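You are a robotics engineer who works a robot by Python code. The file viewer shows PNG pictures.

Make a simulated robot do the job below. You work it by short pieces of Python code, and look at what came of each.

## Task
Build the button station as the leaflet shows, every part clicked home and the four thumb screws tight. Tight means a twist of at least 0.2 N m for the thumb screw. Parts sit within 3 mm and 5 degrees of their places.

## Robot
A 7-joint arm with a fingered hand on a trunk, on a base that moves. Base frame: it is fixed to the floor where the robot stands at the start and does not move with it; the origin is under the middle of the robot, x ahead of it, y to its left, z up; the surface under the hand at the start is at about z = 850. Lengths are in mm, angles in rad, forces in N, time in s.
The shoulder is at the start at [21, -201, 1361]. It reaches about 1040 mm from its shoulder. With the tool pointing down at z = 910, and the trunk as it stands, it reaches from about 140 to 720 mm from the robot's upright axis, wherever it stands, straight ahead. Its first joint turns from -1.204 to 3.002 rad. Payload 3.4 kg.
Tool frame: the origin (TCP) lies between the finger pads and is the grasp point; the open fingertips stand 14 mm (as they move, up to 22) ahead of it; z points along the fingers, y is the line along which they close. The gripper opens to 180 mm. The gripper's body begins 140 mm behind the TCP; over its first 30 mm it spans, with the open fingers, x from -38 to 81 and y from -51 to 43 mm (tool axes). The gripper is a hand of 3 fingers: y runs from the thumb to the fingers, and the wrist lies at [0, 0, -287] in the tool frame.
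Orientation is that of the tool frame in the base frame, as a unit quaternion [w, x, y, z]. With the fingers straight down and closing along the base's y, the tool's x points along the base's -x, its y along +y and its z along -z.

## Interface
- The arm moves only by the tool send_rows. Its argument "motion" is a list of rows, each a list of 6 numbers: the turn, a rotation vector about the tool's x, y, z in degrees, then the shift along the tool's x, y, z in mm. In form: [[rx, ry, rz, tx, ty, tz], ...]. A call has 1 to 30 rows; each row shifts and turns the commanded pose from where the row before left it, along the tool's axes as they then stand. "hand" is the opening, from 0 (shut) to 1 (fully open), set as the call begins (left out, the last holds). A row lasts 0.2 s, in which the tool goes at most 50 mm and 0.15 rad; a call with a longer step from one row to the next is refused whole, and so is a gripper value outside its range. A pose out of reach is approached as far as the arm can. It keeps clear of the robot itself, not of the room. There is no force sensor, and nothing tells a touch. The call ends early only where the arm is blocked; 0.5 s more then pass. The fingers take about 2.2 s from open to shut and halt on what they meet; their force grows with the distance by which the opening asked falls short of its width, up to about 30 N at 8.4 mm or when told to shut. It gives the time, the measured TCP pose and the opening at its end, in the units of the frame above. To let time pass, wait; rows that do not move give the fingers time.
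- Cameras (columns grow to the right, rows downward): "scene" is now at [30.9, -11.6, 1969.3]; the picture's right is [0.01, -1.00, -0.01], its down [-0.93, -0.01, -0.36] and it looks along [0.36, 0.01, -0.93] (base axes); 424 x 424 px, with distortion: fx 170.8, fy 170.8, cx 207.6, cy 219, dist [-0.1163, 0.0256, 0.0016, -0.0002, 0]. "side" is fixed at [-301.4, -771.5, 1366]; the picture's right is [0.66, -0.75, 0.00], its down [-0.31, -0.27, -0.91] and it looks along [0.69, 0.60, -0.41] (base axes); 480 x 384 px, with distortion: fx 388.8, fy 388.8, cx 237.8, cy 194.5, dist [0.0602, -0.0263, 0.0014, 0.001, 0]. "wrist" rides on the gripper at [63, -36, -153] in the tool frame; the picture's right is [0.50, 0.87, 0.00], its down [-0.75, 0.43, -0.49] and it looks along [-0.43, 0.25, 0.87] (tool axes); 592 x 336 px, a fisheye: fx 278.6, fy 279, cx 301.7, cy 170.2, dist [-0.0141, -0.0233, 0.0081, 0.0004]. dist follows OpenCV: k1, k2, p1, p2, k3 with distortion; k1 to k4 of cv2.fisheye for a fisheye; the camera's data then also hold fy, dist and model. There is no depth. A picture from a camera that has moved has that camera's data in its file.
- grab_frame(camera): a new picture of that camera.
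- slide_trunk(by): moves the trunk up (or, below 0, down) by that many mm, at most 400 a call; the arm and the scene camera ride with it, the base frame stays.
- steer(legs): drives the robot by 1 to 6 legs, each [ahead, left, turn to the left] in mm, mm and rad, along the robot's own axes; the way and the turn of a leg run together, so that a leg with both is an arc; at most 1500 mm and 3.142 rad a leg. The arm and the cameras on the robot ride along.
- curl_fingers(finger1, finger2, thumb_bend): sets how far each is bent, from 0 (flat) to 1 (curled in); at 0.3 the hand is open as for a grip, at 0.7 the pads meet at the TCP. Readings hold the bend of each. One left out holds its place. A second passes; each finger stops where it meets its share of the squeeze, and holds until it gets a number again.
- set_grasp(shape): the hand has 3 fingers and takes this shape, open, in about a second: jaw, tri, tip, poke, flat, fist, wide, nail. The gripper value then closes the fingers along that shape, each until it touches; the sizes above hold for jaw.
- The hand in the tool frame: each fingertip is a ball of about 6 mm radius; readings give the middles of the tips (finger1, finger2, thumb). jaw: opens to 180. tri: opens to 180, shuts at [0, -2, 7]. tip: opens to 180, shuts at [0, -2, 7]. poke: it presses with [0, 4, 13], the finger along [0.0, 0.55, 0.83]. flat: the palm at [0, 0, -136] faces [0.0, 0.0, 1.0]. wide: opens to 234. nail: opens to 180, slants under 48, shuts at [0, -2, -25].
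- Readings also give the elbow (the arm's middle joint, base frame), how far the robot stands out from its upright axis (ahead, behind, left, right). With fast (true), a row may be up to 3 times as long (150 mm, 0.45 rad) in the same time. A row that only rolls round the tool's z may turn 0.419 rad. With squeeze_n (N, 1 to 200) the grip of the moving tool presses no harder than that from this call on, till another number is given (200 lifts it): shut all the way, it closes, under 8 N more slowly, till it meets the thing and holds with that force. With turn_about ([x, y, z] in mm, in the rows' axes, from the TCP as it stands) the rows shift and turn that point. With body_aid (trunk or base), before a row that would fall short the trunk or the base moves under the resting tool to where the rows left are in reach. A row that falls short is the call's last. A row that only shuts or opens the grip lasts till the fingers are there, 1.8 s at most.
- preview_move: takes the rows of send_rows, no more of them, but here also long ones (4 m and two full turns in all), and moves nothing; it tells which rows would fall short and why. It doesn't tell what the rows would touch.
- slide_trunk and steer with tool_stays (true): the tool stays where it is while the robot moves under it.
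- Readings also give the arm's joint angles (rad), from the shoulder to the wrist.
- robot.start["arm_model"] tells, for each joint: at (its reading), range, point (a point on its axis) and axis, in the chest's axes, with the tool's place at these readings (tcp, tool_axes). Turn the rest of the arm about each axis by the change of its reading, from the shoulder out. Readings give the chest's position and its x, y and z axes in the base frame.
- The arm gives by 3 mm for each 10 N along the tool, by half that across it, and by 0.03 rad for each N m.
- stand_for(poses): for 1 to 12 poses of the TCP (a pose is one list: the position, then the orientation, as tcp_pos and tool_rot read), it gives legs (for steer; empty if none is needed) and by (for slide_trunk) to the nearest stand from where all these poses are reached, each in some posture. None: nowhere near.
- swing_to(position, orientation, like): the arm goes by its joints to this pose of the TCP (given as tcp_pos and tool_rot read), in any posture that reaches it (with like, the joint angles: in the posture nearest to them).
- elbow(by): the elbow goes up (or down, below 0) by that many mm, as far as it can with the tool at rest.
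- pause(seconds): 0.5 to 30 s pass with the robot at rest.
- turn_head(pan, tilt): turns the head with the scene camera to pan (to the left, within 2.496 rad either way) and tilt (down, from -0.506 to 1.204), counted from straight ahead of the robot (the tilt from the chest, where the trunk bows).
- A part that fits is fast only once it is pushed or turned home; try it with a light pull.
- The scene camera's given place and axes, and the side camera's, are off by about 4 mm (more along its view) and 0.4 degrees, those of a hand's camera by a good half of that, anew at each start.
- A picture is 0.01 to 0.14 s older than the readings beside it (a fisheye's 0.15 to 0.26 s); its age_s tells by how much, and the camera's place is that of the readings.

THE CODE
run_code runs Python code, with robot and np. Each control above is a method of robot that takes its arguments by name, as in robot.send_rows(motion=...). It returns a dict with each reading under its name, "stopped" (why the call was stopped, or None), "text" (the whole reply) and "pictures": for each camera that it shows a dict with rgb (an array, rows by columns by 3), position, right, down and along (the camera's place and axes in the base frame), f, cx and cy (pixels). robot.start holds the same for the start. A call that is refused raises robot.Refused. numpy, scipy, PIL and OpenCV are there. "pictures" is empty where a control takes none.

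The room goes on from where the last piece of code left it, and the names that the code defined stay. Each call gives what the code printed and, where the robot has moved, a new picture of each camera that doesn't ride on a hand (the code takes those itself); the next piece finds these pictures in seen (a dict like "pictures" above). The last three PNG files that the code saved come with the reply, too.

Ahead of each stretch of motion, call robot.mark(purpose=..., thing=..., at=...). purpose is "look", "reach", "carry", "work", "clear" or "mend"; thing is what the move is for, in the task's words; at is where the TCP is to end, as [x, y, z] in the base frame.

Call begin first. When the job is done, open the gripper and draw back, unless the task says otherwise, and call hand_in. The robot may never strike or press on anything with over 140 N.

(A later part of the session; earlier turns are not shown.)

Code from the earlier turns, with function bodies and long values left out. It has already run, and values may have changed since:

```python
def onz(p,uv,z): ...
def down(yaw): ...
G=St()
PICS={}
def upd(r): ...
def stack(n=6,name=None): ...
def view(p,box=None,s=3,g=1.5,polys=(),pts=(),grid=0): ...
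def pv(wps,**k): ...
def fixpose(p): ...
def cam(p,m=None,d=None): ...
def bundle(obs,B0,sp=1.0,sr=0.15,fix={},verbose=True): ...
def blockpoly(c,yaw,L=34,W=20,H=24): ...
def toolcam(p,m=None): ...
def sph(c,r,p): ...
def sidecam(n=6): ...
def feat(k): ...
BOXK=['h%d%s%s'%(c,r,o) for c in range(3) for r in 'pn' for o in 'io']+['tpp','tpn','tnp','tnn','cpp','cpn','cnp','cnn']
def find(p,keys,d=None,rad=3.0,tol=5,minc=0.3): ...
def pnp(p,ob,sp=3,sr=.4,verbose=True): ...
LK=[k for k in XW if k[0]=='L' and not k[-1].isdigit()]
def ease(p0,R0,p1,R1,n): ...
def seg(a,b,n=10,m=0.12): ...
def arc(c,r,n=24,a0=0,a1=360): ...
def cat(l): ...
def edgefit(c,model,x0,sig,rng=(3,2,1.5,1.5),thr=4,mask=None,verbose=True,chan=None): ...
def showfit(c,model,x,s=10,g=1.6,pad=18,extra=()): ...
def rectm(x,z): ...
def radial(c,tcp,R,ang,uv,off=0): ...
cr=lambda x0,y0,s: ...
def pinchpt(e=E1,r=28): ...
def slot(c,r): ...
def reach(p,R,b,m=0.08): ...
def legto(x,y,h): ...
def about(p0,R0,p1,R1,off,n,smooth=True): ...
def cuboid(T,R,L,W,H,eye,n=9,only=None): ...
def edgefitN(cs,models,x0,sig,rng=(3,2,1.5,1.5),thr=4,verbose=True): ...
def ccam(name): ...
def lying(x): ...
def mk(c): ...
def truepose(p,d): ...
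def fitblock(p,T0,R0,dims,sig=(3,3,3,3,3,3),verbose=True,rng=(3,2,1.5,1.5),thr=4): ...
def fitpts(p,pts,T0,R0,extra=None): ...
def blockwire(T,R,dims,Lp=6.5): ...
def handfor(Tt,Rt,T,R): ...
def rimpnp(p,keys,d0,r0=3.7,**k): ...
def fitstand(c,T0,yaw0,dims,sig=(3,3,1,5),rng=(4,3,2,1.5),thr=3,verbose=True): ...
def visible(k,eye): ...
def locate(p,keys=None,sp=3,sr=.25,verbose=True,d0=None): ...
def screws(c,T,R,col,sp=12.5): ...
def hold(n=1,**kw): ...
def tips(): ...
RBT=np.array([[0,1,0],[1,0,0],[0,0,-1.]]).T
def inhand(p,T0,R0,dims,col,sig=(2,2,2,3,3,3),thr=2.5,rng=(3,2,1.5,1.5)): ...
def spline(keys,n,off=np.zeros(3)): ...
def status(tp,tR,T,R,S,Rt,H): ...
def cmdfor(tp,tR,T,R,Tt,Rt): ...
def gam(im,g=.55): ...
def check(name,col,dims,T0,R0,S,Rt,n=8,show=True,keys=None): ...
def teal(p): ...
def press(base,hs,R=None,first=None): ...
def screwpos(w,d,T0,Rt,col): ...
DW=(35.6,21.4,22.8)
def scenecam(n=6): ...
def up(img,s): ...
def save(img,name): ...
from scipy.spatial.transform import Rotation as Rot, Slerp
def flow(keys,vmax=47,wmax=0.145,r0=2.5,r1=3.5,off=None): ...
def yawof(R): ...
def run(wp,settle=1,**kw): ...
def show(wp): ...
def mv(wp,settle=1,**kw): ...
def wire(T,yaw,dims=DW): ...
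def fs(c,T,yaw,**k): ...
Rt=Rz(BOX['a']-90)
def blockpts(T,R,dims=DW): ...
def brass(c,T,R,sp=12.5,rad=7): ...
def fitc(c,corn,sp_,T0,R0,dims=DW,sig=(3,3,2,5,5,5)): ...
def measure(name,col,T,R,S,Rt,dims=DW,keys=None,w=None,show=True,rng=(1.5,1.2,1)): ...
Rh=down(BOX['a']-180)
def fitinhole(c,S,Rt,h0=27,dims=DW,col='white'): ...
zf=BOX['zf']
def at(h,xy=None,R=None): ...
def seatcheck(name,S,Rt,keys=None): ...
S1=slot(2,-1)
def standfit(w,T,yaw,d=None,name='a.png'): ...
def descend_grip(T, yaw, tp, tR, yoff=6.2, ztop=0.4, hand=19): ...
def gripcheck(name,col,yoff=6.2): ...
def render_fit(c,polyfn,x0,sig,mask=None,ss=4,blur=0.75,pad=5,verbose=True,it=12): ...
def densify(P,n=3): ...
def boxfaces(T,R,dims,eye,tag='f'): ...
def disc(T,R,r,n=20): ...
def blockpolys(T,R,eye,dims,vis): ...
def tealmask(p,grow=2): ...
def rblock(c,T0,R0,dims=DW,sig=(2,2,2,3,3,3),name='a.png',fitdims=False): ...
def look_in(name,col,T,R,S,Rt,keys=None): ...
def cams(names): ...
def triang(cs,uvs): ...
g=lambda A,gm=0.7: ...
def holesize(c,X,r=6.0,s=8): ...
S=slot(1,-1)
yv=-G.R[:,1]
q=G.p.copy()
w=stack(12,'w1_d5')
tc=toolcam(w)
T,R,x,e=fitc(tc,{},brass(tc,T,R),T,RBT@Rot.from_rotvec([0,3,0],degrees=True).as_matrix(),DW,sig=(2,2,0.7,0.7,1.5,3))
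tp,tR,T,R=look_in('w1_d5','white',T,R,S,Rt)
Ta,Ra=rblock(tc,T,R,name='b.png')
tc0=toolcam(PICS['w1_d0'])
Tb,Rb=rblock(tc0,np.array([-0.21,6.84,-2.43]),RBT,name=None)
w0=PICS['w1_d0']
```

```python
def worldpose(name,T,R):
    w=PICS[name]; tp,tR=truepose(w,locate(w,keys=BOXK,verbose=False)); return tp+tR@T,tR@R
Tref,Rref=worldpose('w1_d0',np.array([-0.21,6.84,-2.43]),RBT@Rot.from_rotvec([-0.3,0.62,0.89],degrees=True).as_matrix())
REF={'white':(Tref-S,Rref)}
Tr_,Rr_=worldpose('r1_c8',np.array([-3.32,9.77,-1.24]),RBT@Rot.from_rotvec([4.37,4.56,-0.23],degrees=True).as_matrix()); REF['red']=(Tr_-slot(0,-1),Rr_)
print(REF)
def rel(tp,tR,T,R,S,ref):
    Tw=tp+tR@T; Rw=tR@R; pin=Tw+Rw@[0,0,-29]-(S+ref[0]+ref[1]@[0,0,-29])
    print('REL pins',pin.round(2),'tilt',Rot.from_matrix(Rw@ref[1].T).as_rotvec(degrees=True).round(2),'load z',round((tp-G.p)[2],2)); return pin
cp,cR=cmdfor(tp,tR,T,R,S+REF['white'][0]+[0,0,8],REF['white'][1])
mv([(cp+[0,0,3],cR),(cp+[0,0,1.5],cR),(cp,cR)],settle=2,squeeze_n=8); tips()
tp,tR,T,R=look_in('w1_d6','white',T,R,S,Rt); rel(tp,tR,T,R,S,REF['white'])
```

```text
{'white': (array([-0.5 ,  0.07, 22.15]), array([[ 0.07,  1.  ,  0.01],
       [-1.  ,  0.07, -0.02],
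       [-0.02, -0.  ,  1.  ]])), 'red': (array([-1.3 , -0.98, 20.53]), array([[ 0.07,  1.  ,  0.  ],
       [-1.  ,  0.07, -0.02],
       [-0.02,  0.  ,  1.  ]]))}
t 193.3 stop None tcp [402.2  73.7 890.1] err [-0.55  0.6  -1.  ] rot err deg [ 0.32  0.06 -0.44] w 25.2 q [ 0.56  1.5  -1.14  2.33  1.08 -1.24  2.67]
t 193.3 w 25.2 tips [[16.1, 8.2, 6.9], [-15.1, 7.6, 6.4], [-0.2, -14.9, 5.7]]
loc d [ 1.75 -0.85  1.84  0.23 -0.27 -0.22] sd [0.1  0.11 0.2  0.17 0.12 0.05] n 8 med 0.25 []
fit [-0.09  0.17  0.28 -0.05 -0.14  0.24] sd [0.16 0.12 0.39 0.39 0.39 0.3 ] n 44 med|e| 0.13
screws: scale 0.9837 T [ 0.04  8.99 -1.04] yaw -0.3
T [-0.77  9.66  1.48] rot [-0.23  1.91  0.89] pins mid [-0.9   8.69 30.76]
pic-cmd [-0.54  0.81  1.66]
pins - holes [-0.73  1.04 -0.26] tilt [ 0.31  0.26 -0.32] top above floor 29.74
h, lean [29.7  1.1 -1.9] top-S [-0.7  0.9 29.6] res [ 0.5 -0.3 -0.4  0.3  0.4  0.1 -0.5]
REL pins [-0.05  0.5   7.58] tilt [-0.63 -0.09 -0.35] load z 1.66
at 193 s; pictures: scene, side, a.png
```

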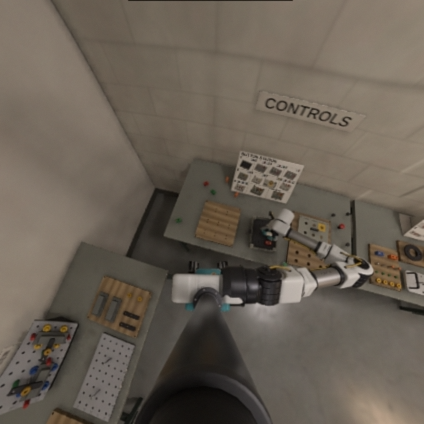

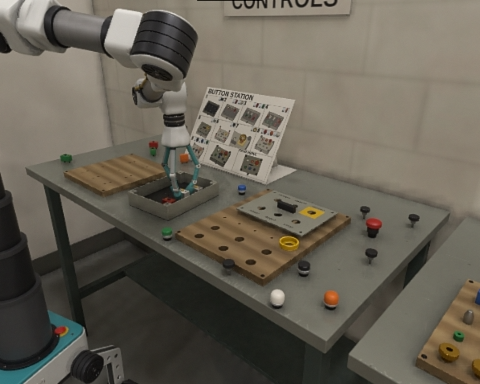

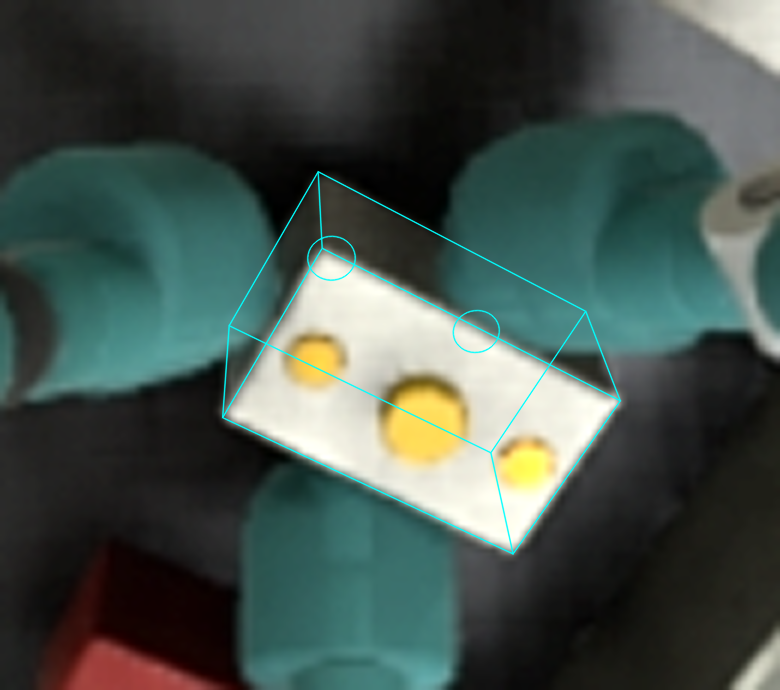

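```python
import io,contextlib
def quiet(f,*a,**k):
    with contextlib.redirect_stdout(io.StringIO()): return f(*a,**k)
def pushin(name,col,T,R,S,ref,steps,first=(0,0)):
    for i,s in enumerate(steps):
        q=G.p+[first[0]*(i==0),first[1]*(i==0),0]
        quiet(mv,[(q-[0,0,s/2],G.R),(q-[0,0,s],G.R)],settle=1)
        tp,tR,T,R=quiet(look_in,name+str(i),col,T,R,S,Rt); pin=rel(tp,tR,T,R,S,ref); print('   in hand',T.round(1),np.array(G.r['fingertips']).round(1).tolist())
        tilt=Rot.from_matrix(tR@R@ref[1].T).as_rotvec(degrees=True)
        if np.abs(tilt[:2]).max()>3 or (pin[2]<0.7 and (tp-G.p)[2]>4): break
    return tp,tR,T,R
tp,tR,T,R=pushin('w1_e','white',T,R,S,REF['white'],[3.5,3,3,3,3],first=(0,-0.5))
```

```text
REL pins [0.18 0.48 6.45] tilt [-0.18 -0.49  0.11] load z 3.16
   in hand [-1.1  9.4  0.6] [[15.5, 7.5, 6.3], [-15.1, 7.6, 6.4], [0.6, -14.4, 4.7]]
REL pins [-0.06 -0.02  5.8 ] tilt [-0.64  0.95 -0.66] load z 4.99
   in hand [-0.9 10.   0.2] [[15.5, 7.5, 6.3], [-14.2, 8.2, 5.7], [0.6, -14.4, 4.7]]
REL pins [ 0.17 -0.23  5.23] tilt [-0.22 -0.05 -0.34] load z 6.77
   in hand [-1.  10.3 -0.5] [[15.5, 7.5, 6.3], [-14.2, 8.2, 5.7], [0.6, -14.4, 4.7]]
REL pins [-0.15 -0.41  3.64] tilt [-1.95  0.   -0.48] load z 6.9
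   in hand [-1.   9.9 -1.8] [[15.5, 7.5, 6.3], [-13.9, 8.2, 5.2], [0.6, -14.4, 4.7]]
REL pins [-0.01  0.16  3.3 ] tilt [-3.7   0.07 -0.84] load z 6.64
   in hand [-0.6  9.3 -4.7] [[15.5, 7.5, 6.3], [-13.9, 8.2, 5.2], [0.6, -14.4, 4.7]]
at 198 s; pictures: scene, side, a.png
```

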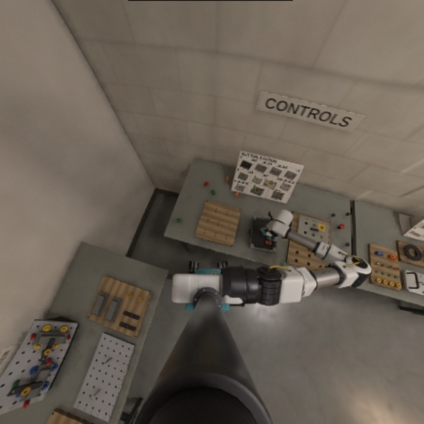

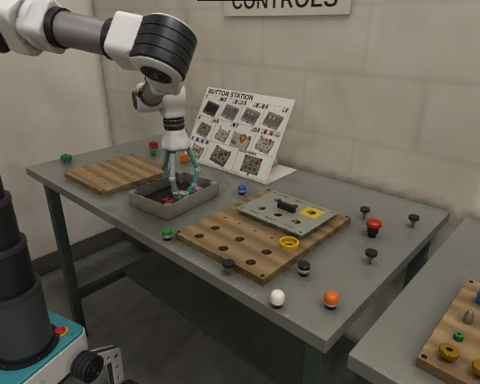

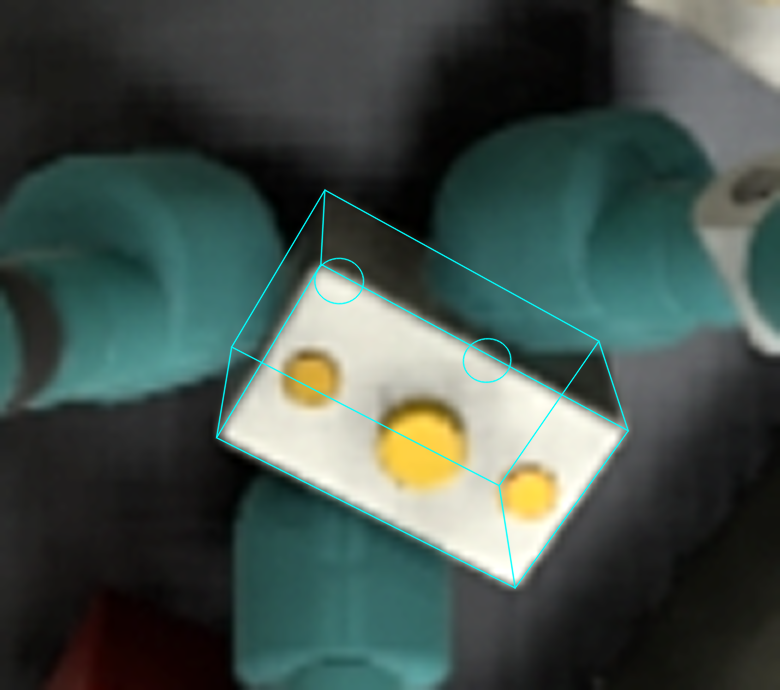

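```python
hold(1,squeeze_n=16); tips()
tp,tR,T,R=quiet(look_in,'w1_f','white',T,R,S,Rt); rel(tp,tR,T,R,S,REF['white'])
tp,tR,T,R=pushin('w1_f','white',T,R,S,REF['white'],[2.5,2.5,2.5])
```

```text
t 198.4 w 26.1 tips [[15.5, 7.5, 6.3], [-14.2, 7.1, 5.1], [0.2, -11.6, 4.6]]
REL pins [0.   0.11 3.2 ] tilt [-3.51 -0.17  0.05] load z 5.74
REL pins [0.17 0.53 3.58] tilt [-3.08  0.36  0.04] load z 7.85
   in hand [-0.6 10.  -6.2] [[14.9, 7.8, 4.3], [-14.2, 7.1, 5.1], [0.2, -11.6, 4.6]]
at 199 s; pictures: scene, side, a.png
```

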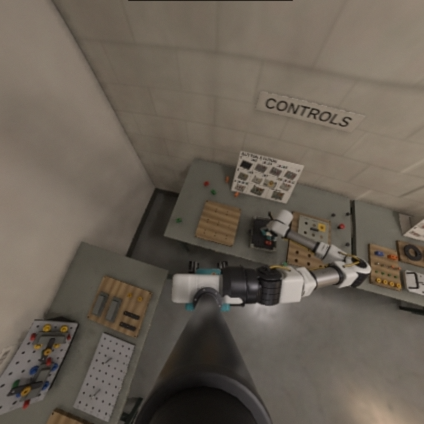

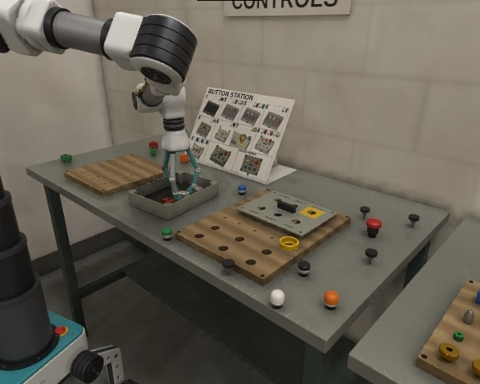

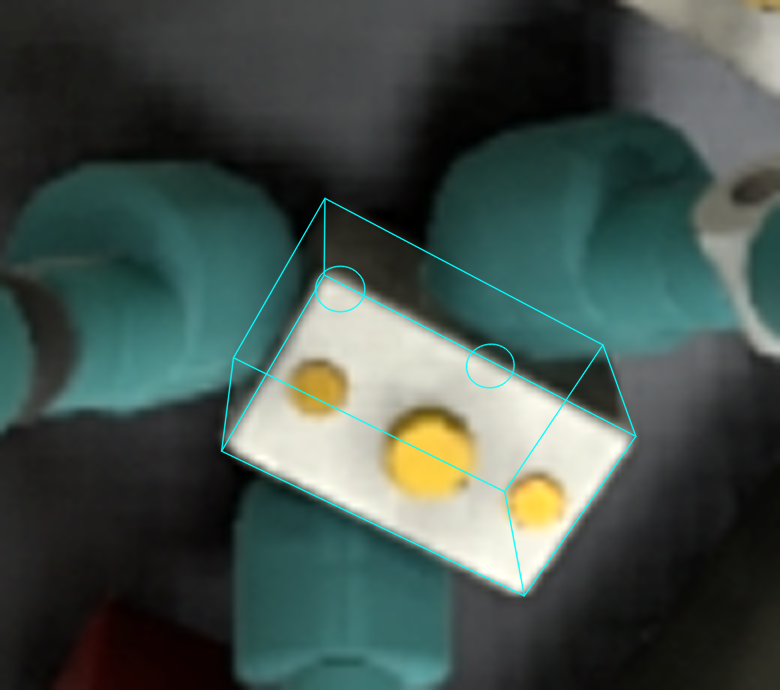

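```python
q=G.p.copy(); yv=G.R[:,1]*[1,1,0]
quiet(mv,[(q+1.2*yv,G.R),(q+2.4*yv,G.R)],settle=2); tips()
tp,tR,T,R=quiet(look_in,'w1_g','white',T,R,S,Rt); rel(tp,tR,T,R,S,REF['white']); print(T, tp-G.p)
```

```text
t 200.0 w 25.9 tips [[14.9, 7.8, 4.3], [-14.2, 7.1, 5.1], [0.4, -13.0, 4.3]]
REL pins [0.09 0.07 1.63] tilt [-1.87  0.66 -0.04] load z 6.2
[-0.54 10.01 -5.99] [-0.41  4.03  6.2 ]
at 200 s; pictures: scene, side, a.png
```

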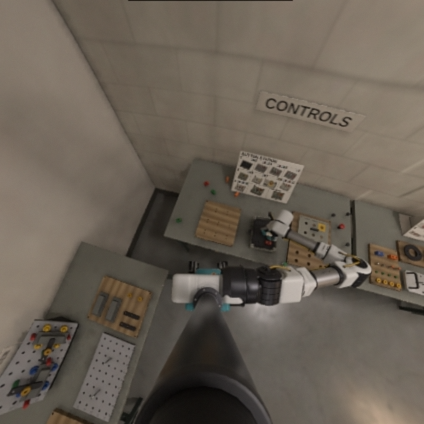

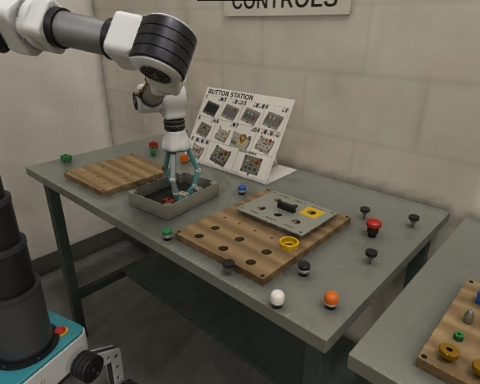

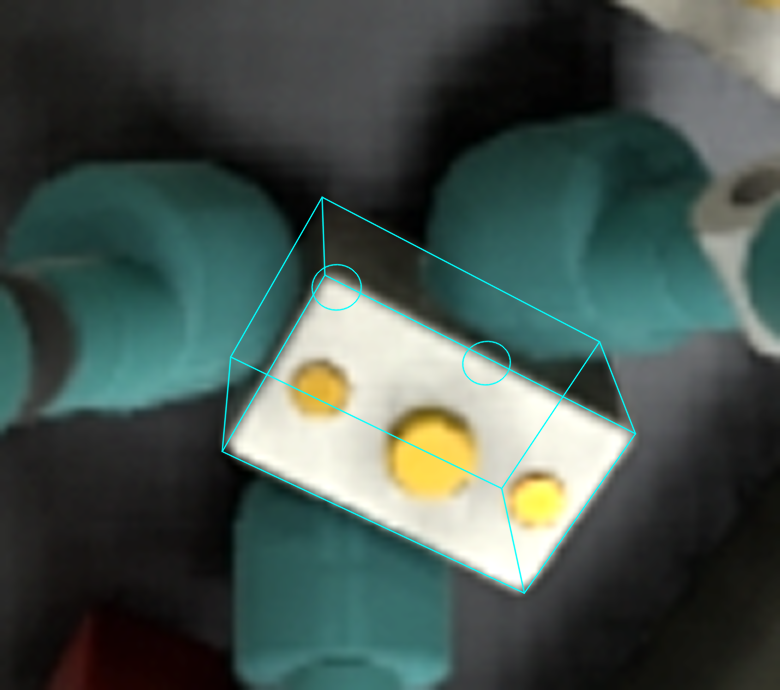

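```python
tp,tR,T,R=pushin('w1_h','white',T,R,S,REF['white'],[2.5]); print(tp-G.p)
tp,tR,T,R=pushin('w1_i','white',T,R,S,REF['white'],[2.5]); print(tp-G.p)
```

```text
REL pins [-0.11 -0.49  0.63] tilt [-2.02  0.18 -0.03] load z 8.25
   in hand [-1.  10.2 -5.4] [[14.9, 7.8, 4.3], [-14.2, 7.1, 5.1], [0.8, -12.5, 5.0]]
[-0.43  3.73  8.25]
REL pins [-0.07 -0.55 -0.23] tilt [ 0.02  0.01 -0.13] load z 10.04
   in hand [-1.2 11.  -5.3] [[14.2, 8.0, 5.1], [-13.6, 8.0, 5.2], [0.0, -11.7, 4.0]]
[-0.25  3.48 10.04]
at 202 s; pictures: scene, side, a.png
```

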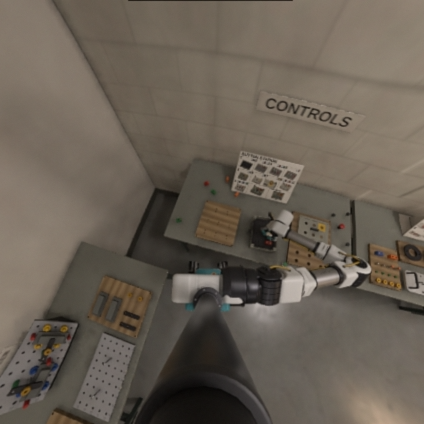

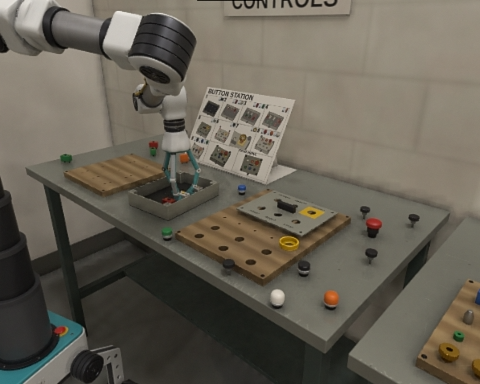

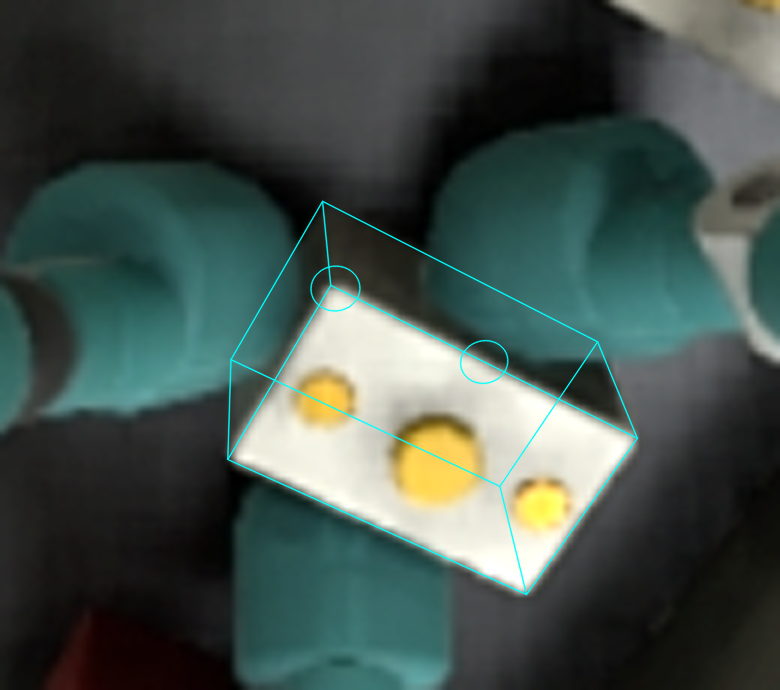

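```python
q=G.p.copy(); yv=G.R[:,1]*[1,1,0]
quiet(mv,[(q-1.5*yv+[0,0,4],G.R),(q-2.8*yv+[0,0,8.5],G.R),(q-2.8*yv+[0,0,12.5],G.R)],settle=2); tips()
tp,tR,T,R=quiet(look_in,'w1_j','white',T+[0,0,1.5],R,S,Rt); rel(tp,tR,T,R,S,REF['white']); print(T, tp-G.p)
```

```text
t 203.3 w 24.9 tips [[14.9, 7.0, 5.3], [-13.5, 7.7, 6.1], [0.1, -12.2, 5.0]]
REL pins [ 0.19 -0.42  0.2 ] tilt [ 0.02 -0.17 -0.5 ] load z -0.17
[-0.78 11.15 -3.4 ] [-0.4   1.01 -0.17]
at 203 s; pictures: scene, side, a.png
```

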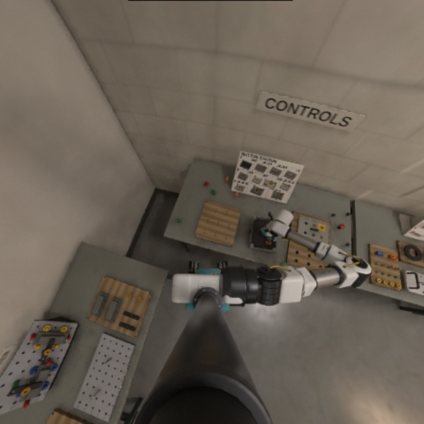

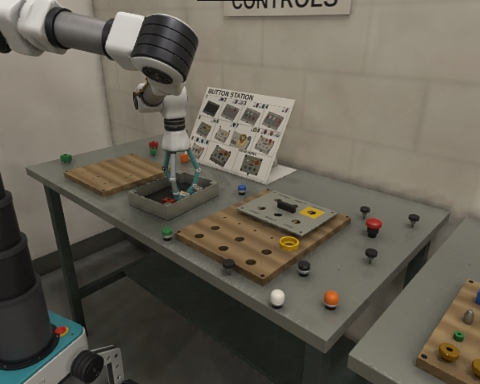

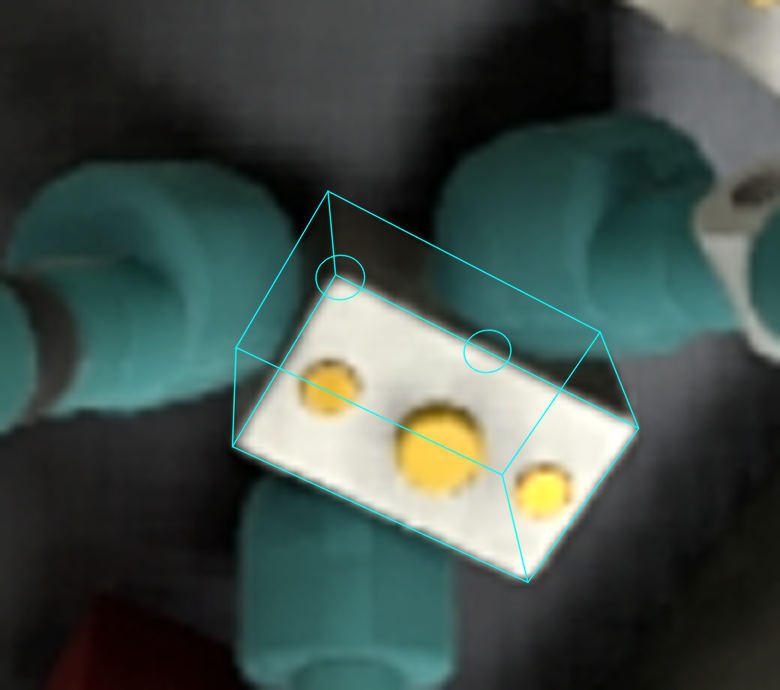

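```python
for i in range(2):
    q=G.p.copy()
    quiet(mv,[(q+[0,0,1.5],G.R),(q+[0,0,3],G.R)],settle=2)
    tp,tR,T,R=quiet(look_in,'w1_k%d'%i,'white',T+[0,0,0.7],R,S,Rt); pin=rel(tp,tR,T,R,S,REF['white']); print(T, tp-G.p)
    if abs(pin[2])>0.8: break
```

```text
REL pins [ 0.11 -0.77  0.37] tilt [ 1.94 -0.26  0.15] load z -1.32
[-1.08 11.98 -1.69] [-0.25  0.58 -1.32]
REL pins [ 0.69 -1.84  8.55] tilt [-0.18  0.21 -0.35] load z 2.39
[-0.91 11.65 -3.17] [0.42 0.2  2.39]
at 206 s; pictures: scene, side, a.png
```

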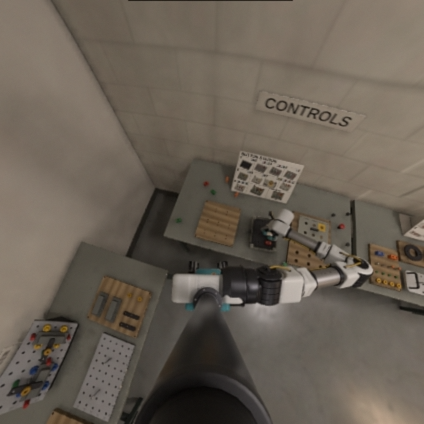

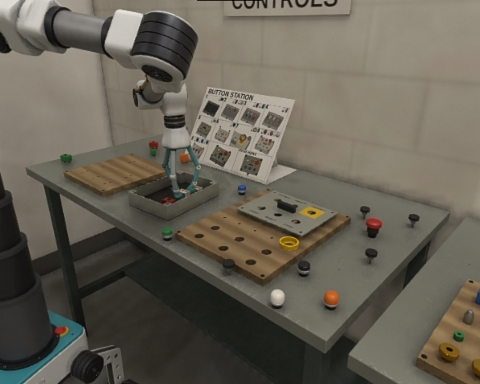

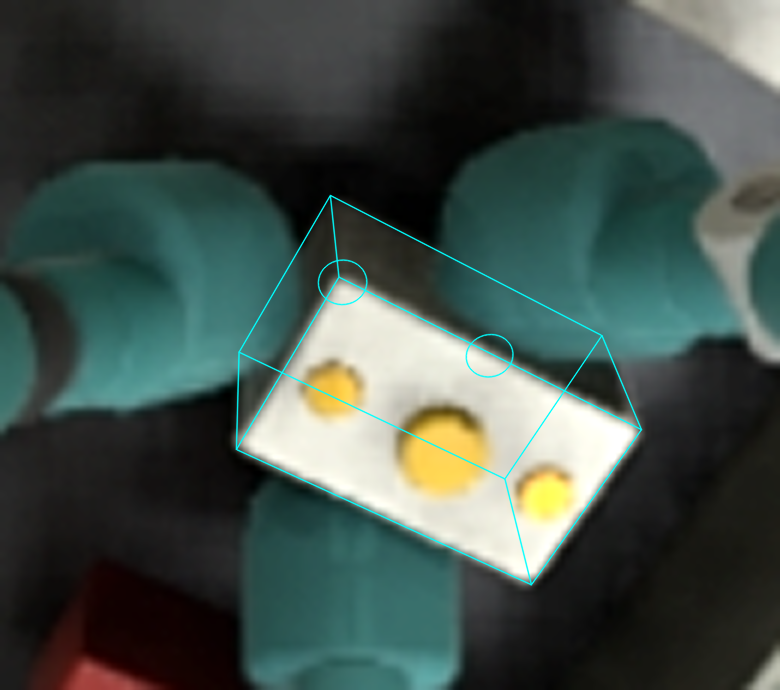

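```python
cp,cR=cmdfor(tp,tR,T,R,S+REF['white'][0]+[0,0,8.5],REF['white'][1])
quiet(mv,[(G.p+[0,0,2.5],G.R),(cp+[0,0,2.5],cR),(cp+[0,0,0.3],cR)],settle=2,squeeze_n=8); tips()
tp,tR,T,R=quiet(look_in,'w1_l','white',T,R,S,Rt); pin=rel(tp,tR,T,R,S,REF['white']); print(T, tp-G.p)
```

```text
t 207.3 w 24.1 tips [[15.7, 7.4, 6.5], [-14.9, 7.4, 7.1], [-0.4, -14.2, 6.1]]
REL pins [-0.13  1.57  8.18] tilt [-0.83 -1.75  0.51] load z 2.58
[-1.03 10.23 -2.38] [-0.4   0.79  2.58]
at 207 s; pictures: scene, side, a.png
```

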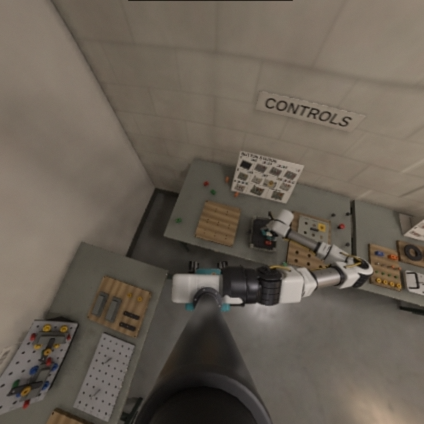

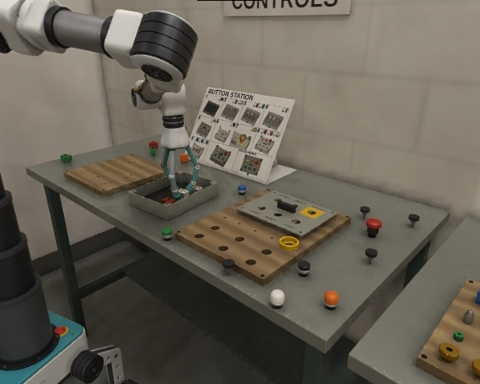

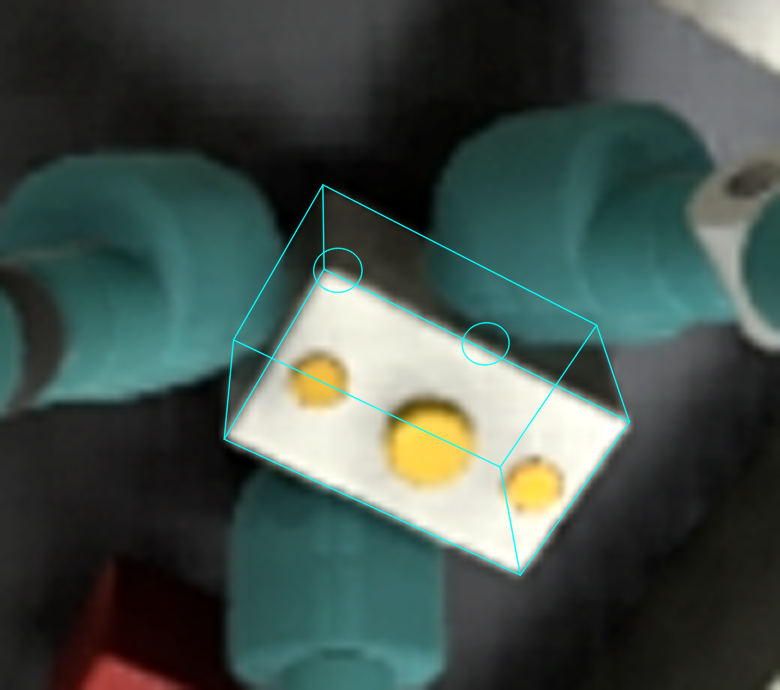

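```python
cp,cR=cmdfor(tp,tR,T,R,S+REF['white'][0]+[0,0,8.2],REF['white'][1])
quiet(mv,[(cp+[0,-0.2,0.6],cR),(cp+[0,-0.2,-1],cR),(cp+[0,-0.1,-3.2],cR)],settle=2)
tp,tR,T,R=quiet(look_in,'w1_m','white',T,R,S,Rt); pin=rel(tp,tR,T,R,S,REF['white']); print(T, tp-G.p)
if pin[2]<7.2 and np.abs(pin[:2]).max()<0.9:
    upd(robot.curl_fingers(thumb_bend=0.62,finger1=0.68,finger2=0.68)); tips()
    tp,tR,T,R=quiet(look_in,'w1_n','white',T,R,S,Rt); pin=rel(tp,tR,T,R,S,REF['white']); print(T, tp-G.p)
```

```text
REL pins [-0.14  0.25  6.38] tilt [-0.42  1.53 -0.21] load z 2.71
[-0.83 10.22 -3.61] [0.01 1.3  2.71]
t 209.7 w 17.6 tips [[16.9, 6.9, 7.2], [-14.6, 6.7, 7.1], [0.0, -19.5, 4.4]]
REL pins [0.04 0.17 6.1 ] tilt [-0.27  1.01 -0.47] load z 1.84
[-0.55  9.76 -4.22] [-0.35  0.66  1.84]
at 210 s; pictures: scene, side, a.png
```

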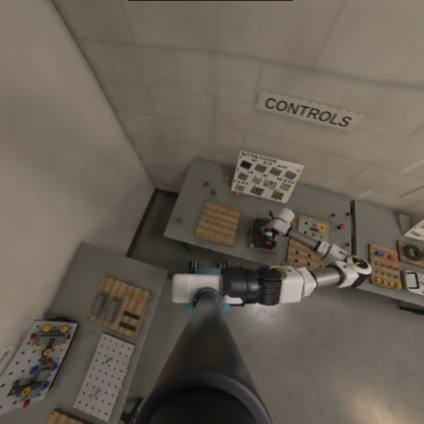

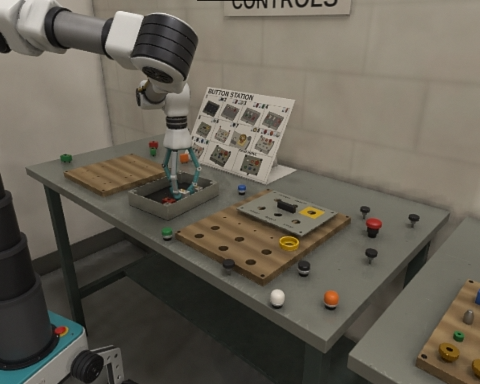

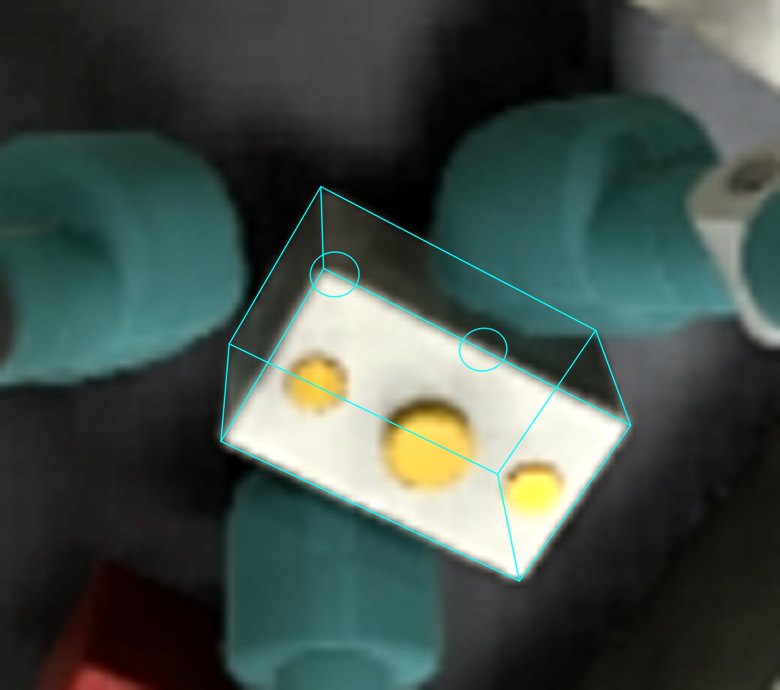

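```python
hold(1,squeeze_n=22); upd(robot.curl_fingers(finger1=0.68,finger2=0.68)); tips()
q=G.p.copy()
quiet(mv,[(q-[0,0,3],G.R),(q-[0,0,6.5],G.R),(q-[0,0,10],G.R)],settle=2); tips()
tp,tR,T,R=quiet(look_in,'w1_o','white',T,R,S,Rt); pin=rel(tp,tR,T,R,S,REF['white']); print(T, tp-G.p)
```

```text
t 211.6 w 15.6 tips [[15.5, 6.4, 8.3], [-14.9, 7.0, 7.8], [0.0, -19.5, 4.4]]
t 212.8 w 15.0 tips [[14.4, 6.3, 7.2], [-15.5, 5.9, 8.5], [0.0, -19.5, 4.4]]
REL pins [-0.16 -0.13  3.64] tilt [-2.51  0.42 -0.5 ] load z 7.03
[-1.89  8.49 -6.57] [0.52 0.28 7.03]
at 213 s; pictures: scene, side, a.png
```

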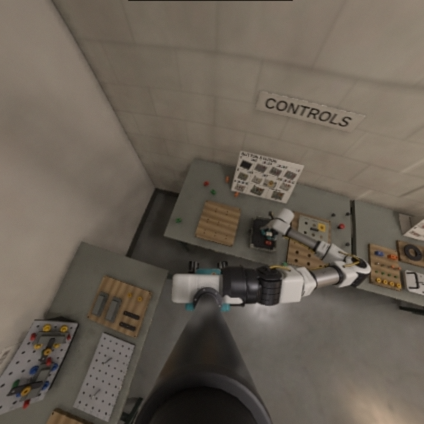

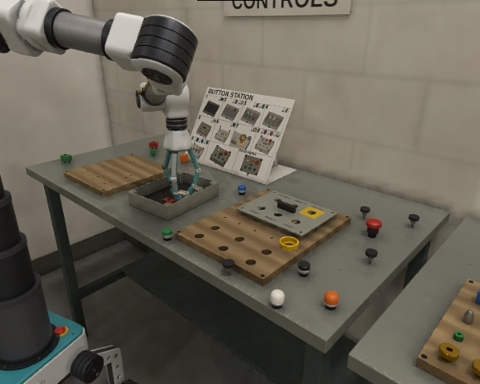

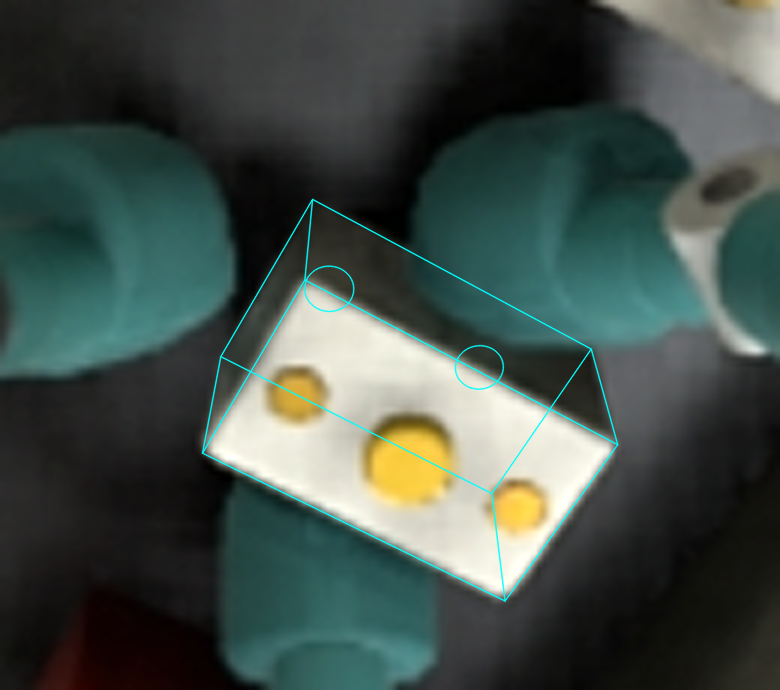

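```python
robot.mark(purpose='work',thing='second white block',at=[float(S[0]),float(S[1]),zf+39])
x2=(S-1.5*Rh[:,1])[:2]+[0.3,0]
quiet(mv,[(G.p+[0,0,4],G.R)],settle=0)
hold(1,hand=33/180,squeeze_n=20)
quiet(mv,flow([(G.p,G.R),at(34,G.p[:2]),at(54,x2,Rh)],vmax=20,r0=1,r1=1.5),settle=0)
mv([at(54,x2)]+[at(h,x2) for h in (47,41,35,29,24,21)],hand=0,squeeze_n=20); tips()
w=stack(8,'p3'); d=locate(w,keys=BOXK); tp,tR=truepose(w,d); print(tp-G.p,tp[2]-zf); c=cam(w,None,d); fitinhole(c,S1,Rt,23); fitinhole(c,slot(0,-1),Rt,23)
Tg2=np.array([624.5,503.3,882]); 
wr=PICS['r1_hover']; dr=locate(wr,keys=LK,verbose=False); cr=cam(wr,None,dr)
standfit(wr,[348.5,681.7,882],119.6,dr,name=None)
print(onz(cr,np.array([565/2,647/2])-.25,885.3))
```

```text
t 219.3 stop None tcp [404.7  65.7 899.3] err [ 1.99  0.91 16.49] rot err deg [-0.21 -0.58 -0.38] w 0.2 q [ 0.54  1.54 -1.11  2.32  1.13 -1.18  2.61]
t 219.3 w 0.2 tips [[0.4, 6.1, 6.3], [-5.7, 2.3, 7.2], [0.0, -0.6, 5.4]]
loc d [ 0.43  0.08  2.21  0.14 -0.17 -0.25] sd [0.12 0.13 0.22 0.17 0.12 0.05] n 6 med 0.2 []
[ 1.75  1.11 18.43] 39.43321192507028
h, lean [23.2 -0.4  0.6] top-S [ 0.2 -0.2 23.2] res [ 0.1 -0.1 -0.1  0.1  0.1 -0.   0.1]
h, lean [22.6  1.4 -0.4] top-S [-0.6  0.1 22.6] res [ 0.2 -0.1 -0.1  0.1 -0.1  0.2 -0.1]
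screws [349.8 680.8 882. ] 119.5 spacing 25.03
fit [348.8  680.2  880.66 119.75] sd [0.32 0.27 0.5  0.31] n 74 med|e| 0.19
[624.54 502.94 885.3 ]
at 219 s; pictures: scene, side
```

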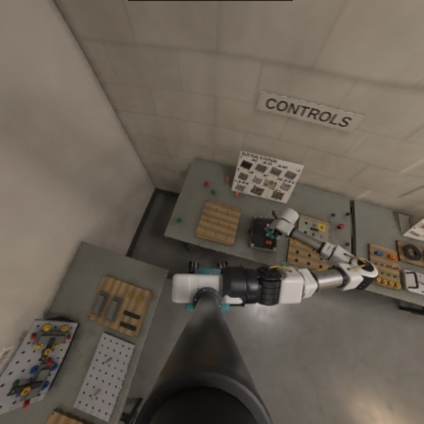

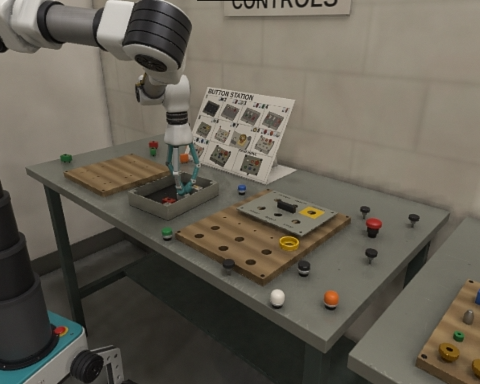

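```python
S0=slot(0,-1); x0=(S0-1.5*Rh[:,1])[:2]+[0.5,-0.5]
robot.mark(purpose='work',thing='red block',at=[float(x0[0]),float(x0[1]),zf+39])
mv([at(30,x2),at(42,x2),at(49,x2+(x0-x2)*0.2),at(50,x2+(x0-x2)*0.6),at(49,x2+(x0-x2)*0.92),at(46,x0)]+[at(h,x0) for h in (41,35,29,24)],settle=1); tips()
w=stack(8,'p4'); d=locate(w,keys=BOXK); tp,tR=truepose(w,d); print(tp-G.p,tp[2]-zf); c=cam(w,None,d); fitinhole(c,slot(1,-1),Rt,23)
yg=57.4; Rg=down(yg-90); hv=Tg2-6.2*Rg[:,1]; hv[2]=908
p0=np.array([x0[0],x0[1],zf+48]);R0=G.R.copy()
keys=[(p0,R0),(np.array([372,105,928.]),down(-165)),(np.array([450,240,945.]),down(-122)),(np.array([590,455,938.]),down(-50)),(hv+[0,0,14],Rg),(hv,Rg)]
wp=flow(keys,r0=1.5); print(len(wp)); pv([at(48)]+wp,v=50,w=0.15)
```

```text
t 221.7 stop None tcp [345.8  60.5 895. ] err [0.58 0.29 9.19] rot err deg [-0.34 -0.13 -0.5 ] w 0.2 q [ 0.58  1.66 -1.3   2.46  1.   -1.09  2.71]
t 221.7 w 0.2 tips [[-16.2, 4.2, 1.0], [-2.5, -10.8, 3.9], [0.3, 7.1, 3.2]]
loc d [ 0.37  0.39  2.93  0.09  0.12 -0.26] sd [0.16 0.14 0.25 0.17 0.21 0.09] n 6 med 0.19 []
[-0.37  0.24 12.24] 36.24381820168901
h, lean [22.9 -0.5 -0.7] top-S [ 0.2  0.3 22.9] res [ 0.1 -0.1 -0.1  0.2 -0.  -0.1 -0.2]
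21
22 every row is in reach
fingertips at the last pose, as now bent (base frame): [[639.0, 492.0, 907.0], [619.0, 487.0, 904.0], [627.0, 503.0, 905.0]]
at 222 s; pictures: scene, side
```

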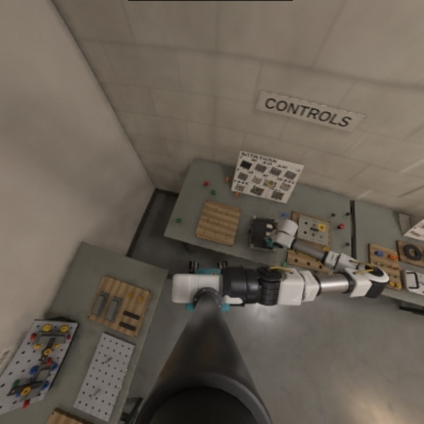

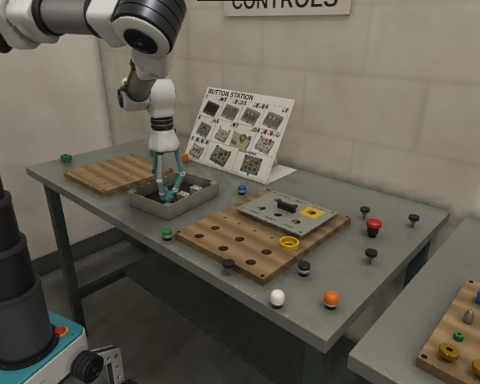

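```python
save(view(c,(200,40,420,260),s=4,g=1.6),'a.png')
mv([at(32),at(42),at(50)],settle=0); tips()
hold(1,hand=33/180,squeeze_n=7); tips()
w=stack(8,'p5'); d=locate(w,keys=BOXK); tp,tR=truepose(w,d); c=cam(w,None,d); fitinhole(c,slot(1,-1),Rt,23); fitinhole(c,S0,Rt,23)
save(view(c,(200,40,420,260),s=4,g=1.6),'b.png')
```

```text
t 222.8 stop None tcp [343.   62.9 912.4] err [-2.22  2.69  0.59] rot err deg [ 0.11  0.23 -0.5 ] w 0.2 q [ 0.59  1.68 -1.27  2.49  1.06 -1.11  2.7 ]
t 222.8 w 0.2 tips [[-14.9, 3.4, 1.7], [-2.5, -10.8, 3.9], [0.7, 5.9, 3.8]]
t 223.8 w 33.2 tips [[19.9, 11.1, 6.9], [-20.1, 10.7, 7.1], [-0.2, -23.0, 6.4]]
loc d [ 0.47  1.44  1.96 -0.05  0.05 -0.33] sd [0.35 0.2  0.51 0.23 0.25 0.14] n 4 med 0.13 []
h, lean [23.1 -0.5 -0.5] top-S [ 0.2  0.2 23.1] res [-0.1  0.2  0.1 -0.2  0.  -0.1 -0.1]
h, lean [23.7 -0.  -0.3] top-S [-0.   0.1 23.7] res [ 0.   0.  -0.  -0.   0.2 -0.  -0.1]
at 224 s; pictures: scene, side, a.png, b.png
```

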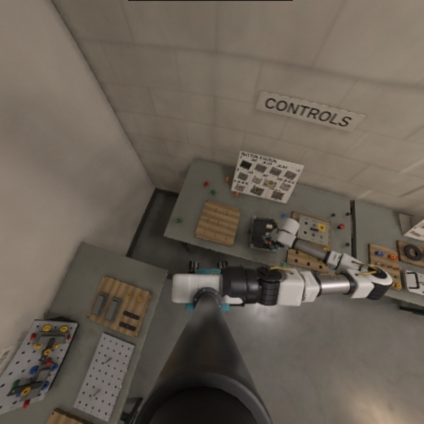

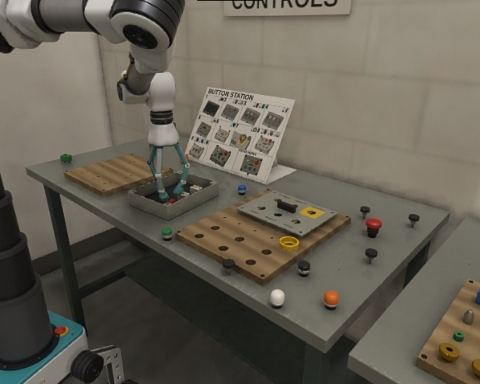

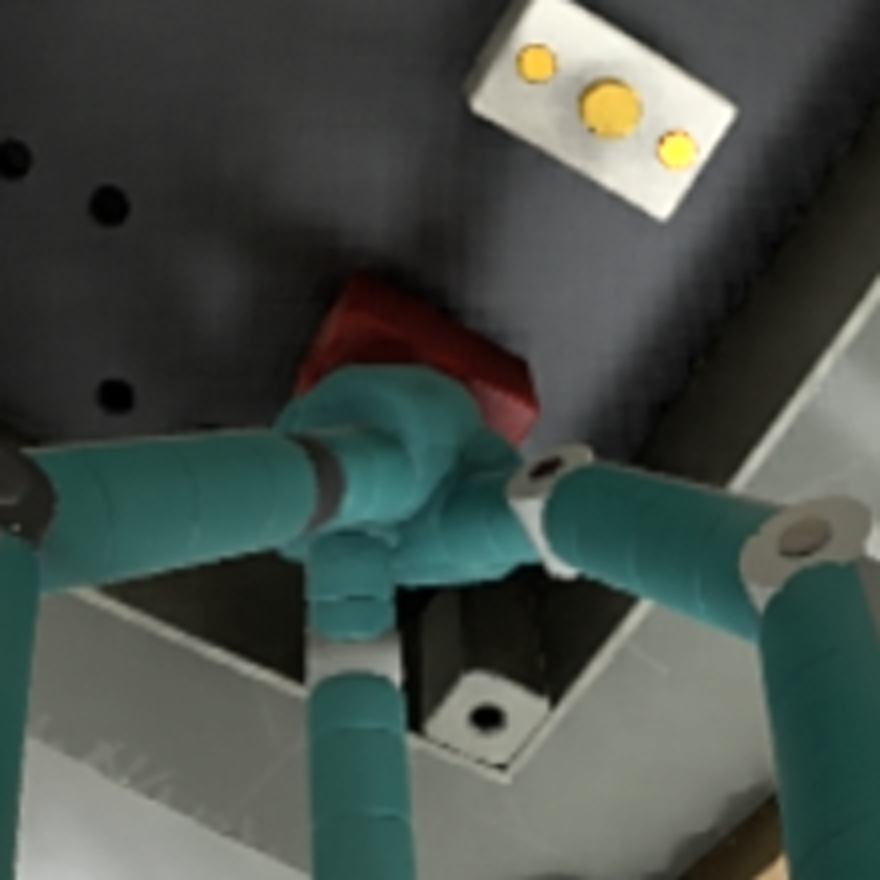

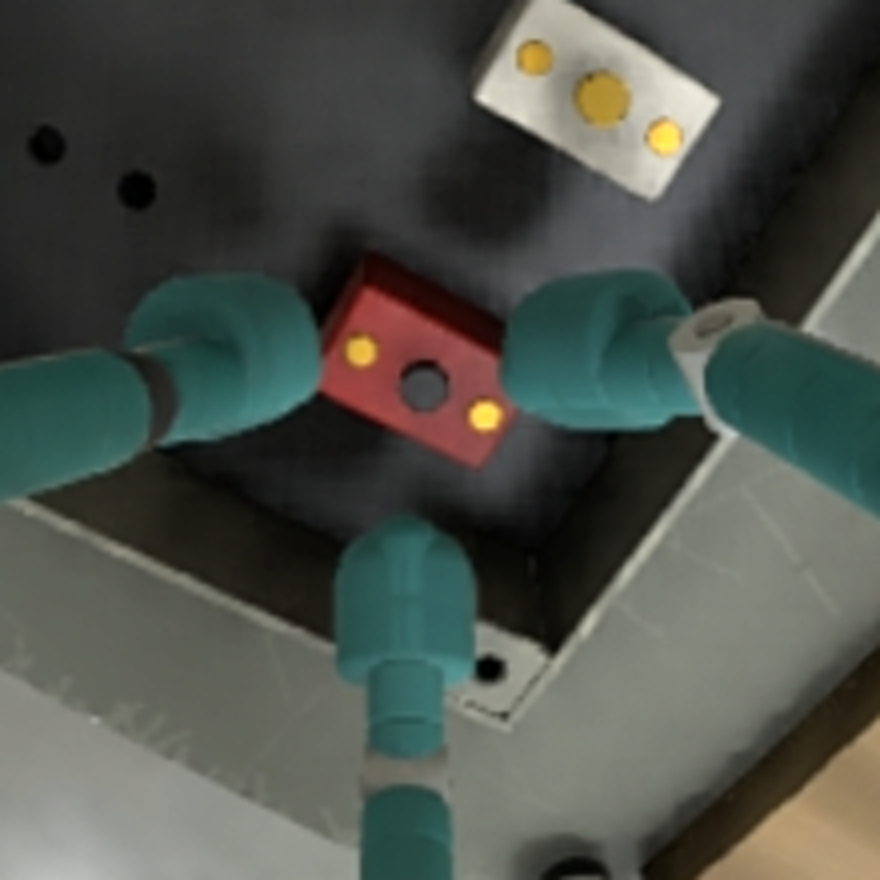

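```python
robot.mark(purpose='reach',thing='green block',at=[float(hv[0]),float(hv[1]),882])
keys[0]=(G.p.copy(),G.R.copy())
mv(flow(keys,r0=2),settle=2)
w=stack(8,'g2_hover'); save(up(w['rgb'],2),'w.png')
d=locate(w,keys=LK); tp,tR=truepose(w,d); print(tp-G.p,yawof(tR)-yawof(G.R))
T1,y1,T2,y2=standfit(w,Tg2,yg,d); print('in tool',tR.T@(T1-tp),tR.T@(T2-tp))
```

```text
t 228.5 stop None tcp [623.8 498.5 909.5] err [2.64 0.42 1.5 ] rot err deg [-0.   -0.   -0.64] w 33.4 q [ 1.2   0.29 -1.41  1.29  1.21 -1.52  0.24]
too few []
[1.28 0.18 3.57] -0.5660640794484095
screws [624.4 504.5 882. ] 57.7 spacing 25.06
fit [624.74 504.54 881.25  58.4 ] sd [0.22 0.06 0.58 0.26] n 54 med|e| 0.11
in tool [ 1.77  6.23 29.58] [ 1.56  6.46 30.33]
at 229 s; pictures: scene, side, w.png, a.png
```

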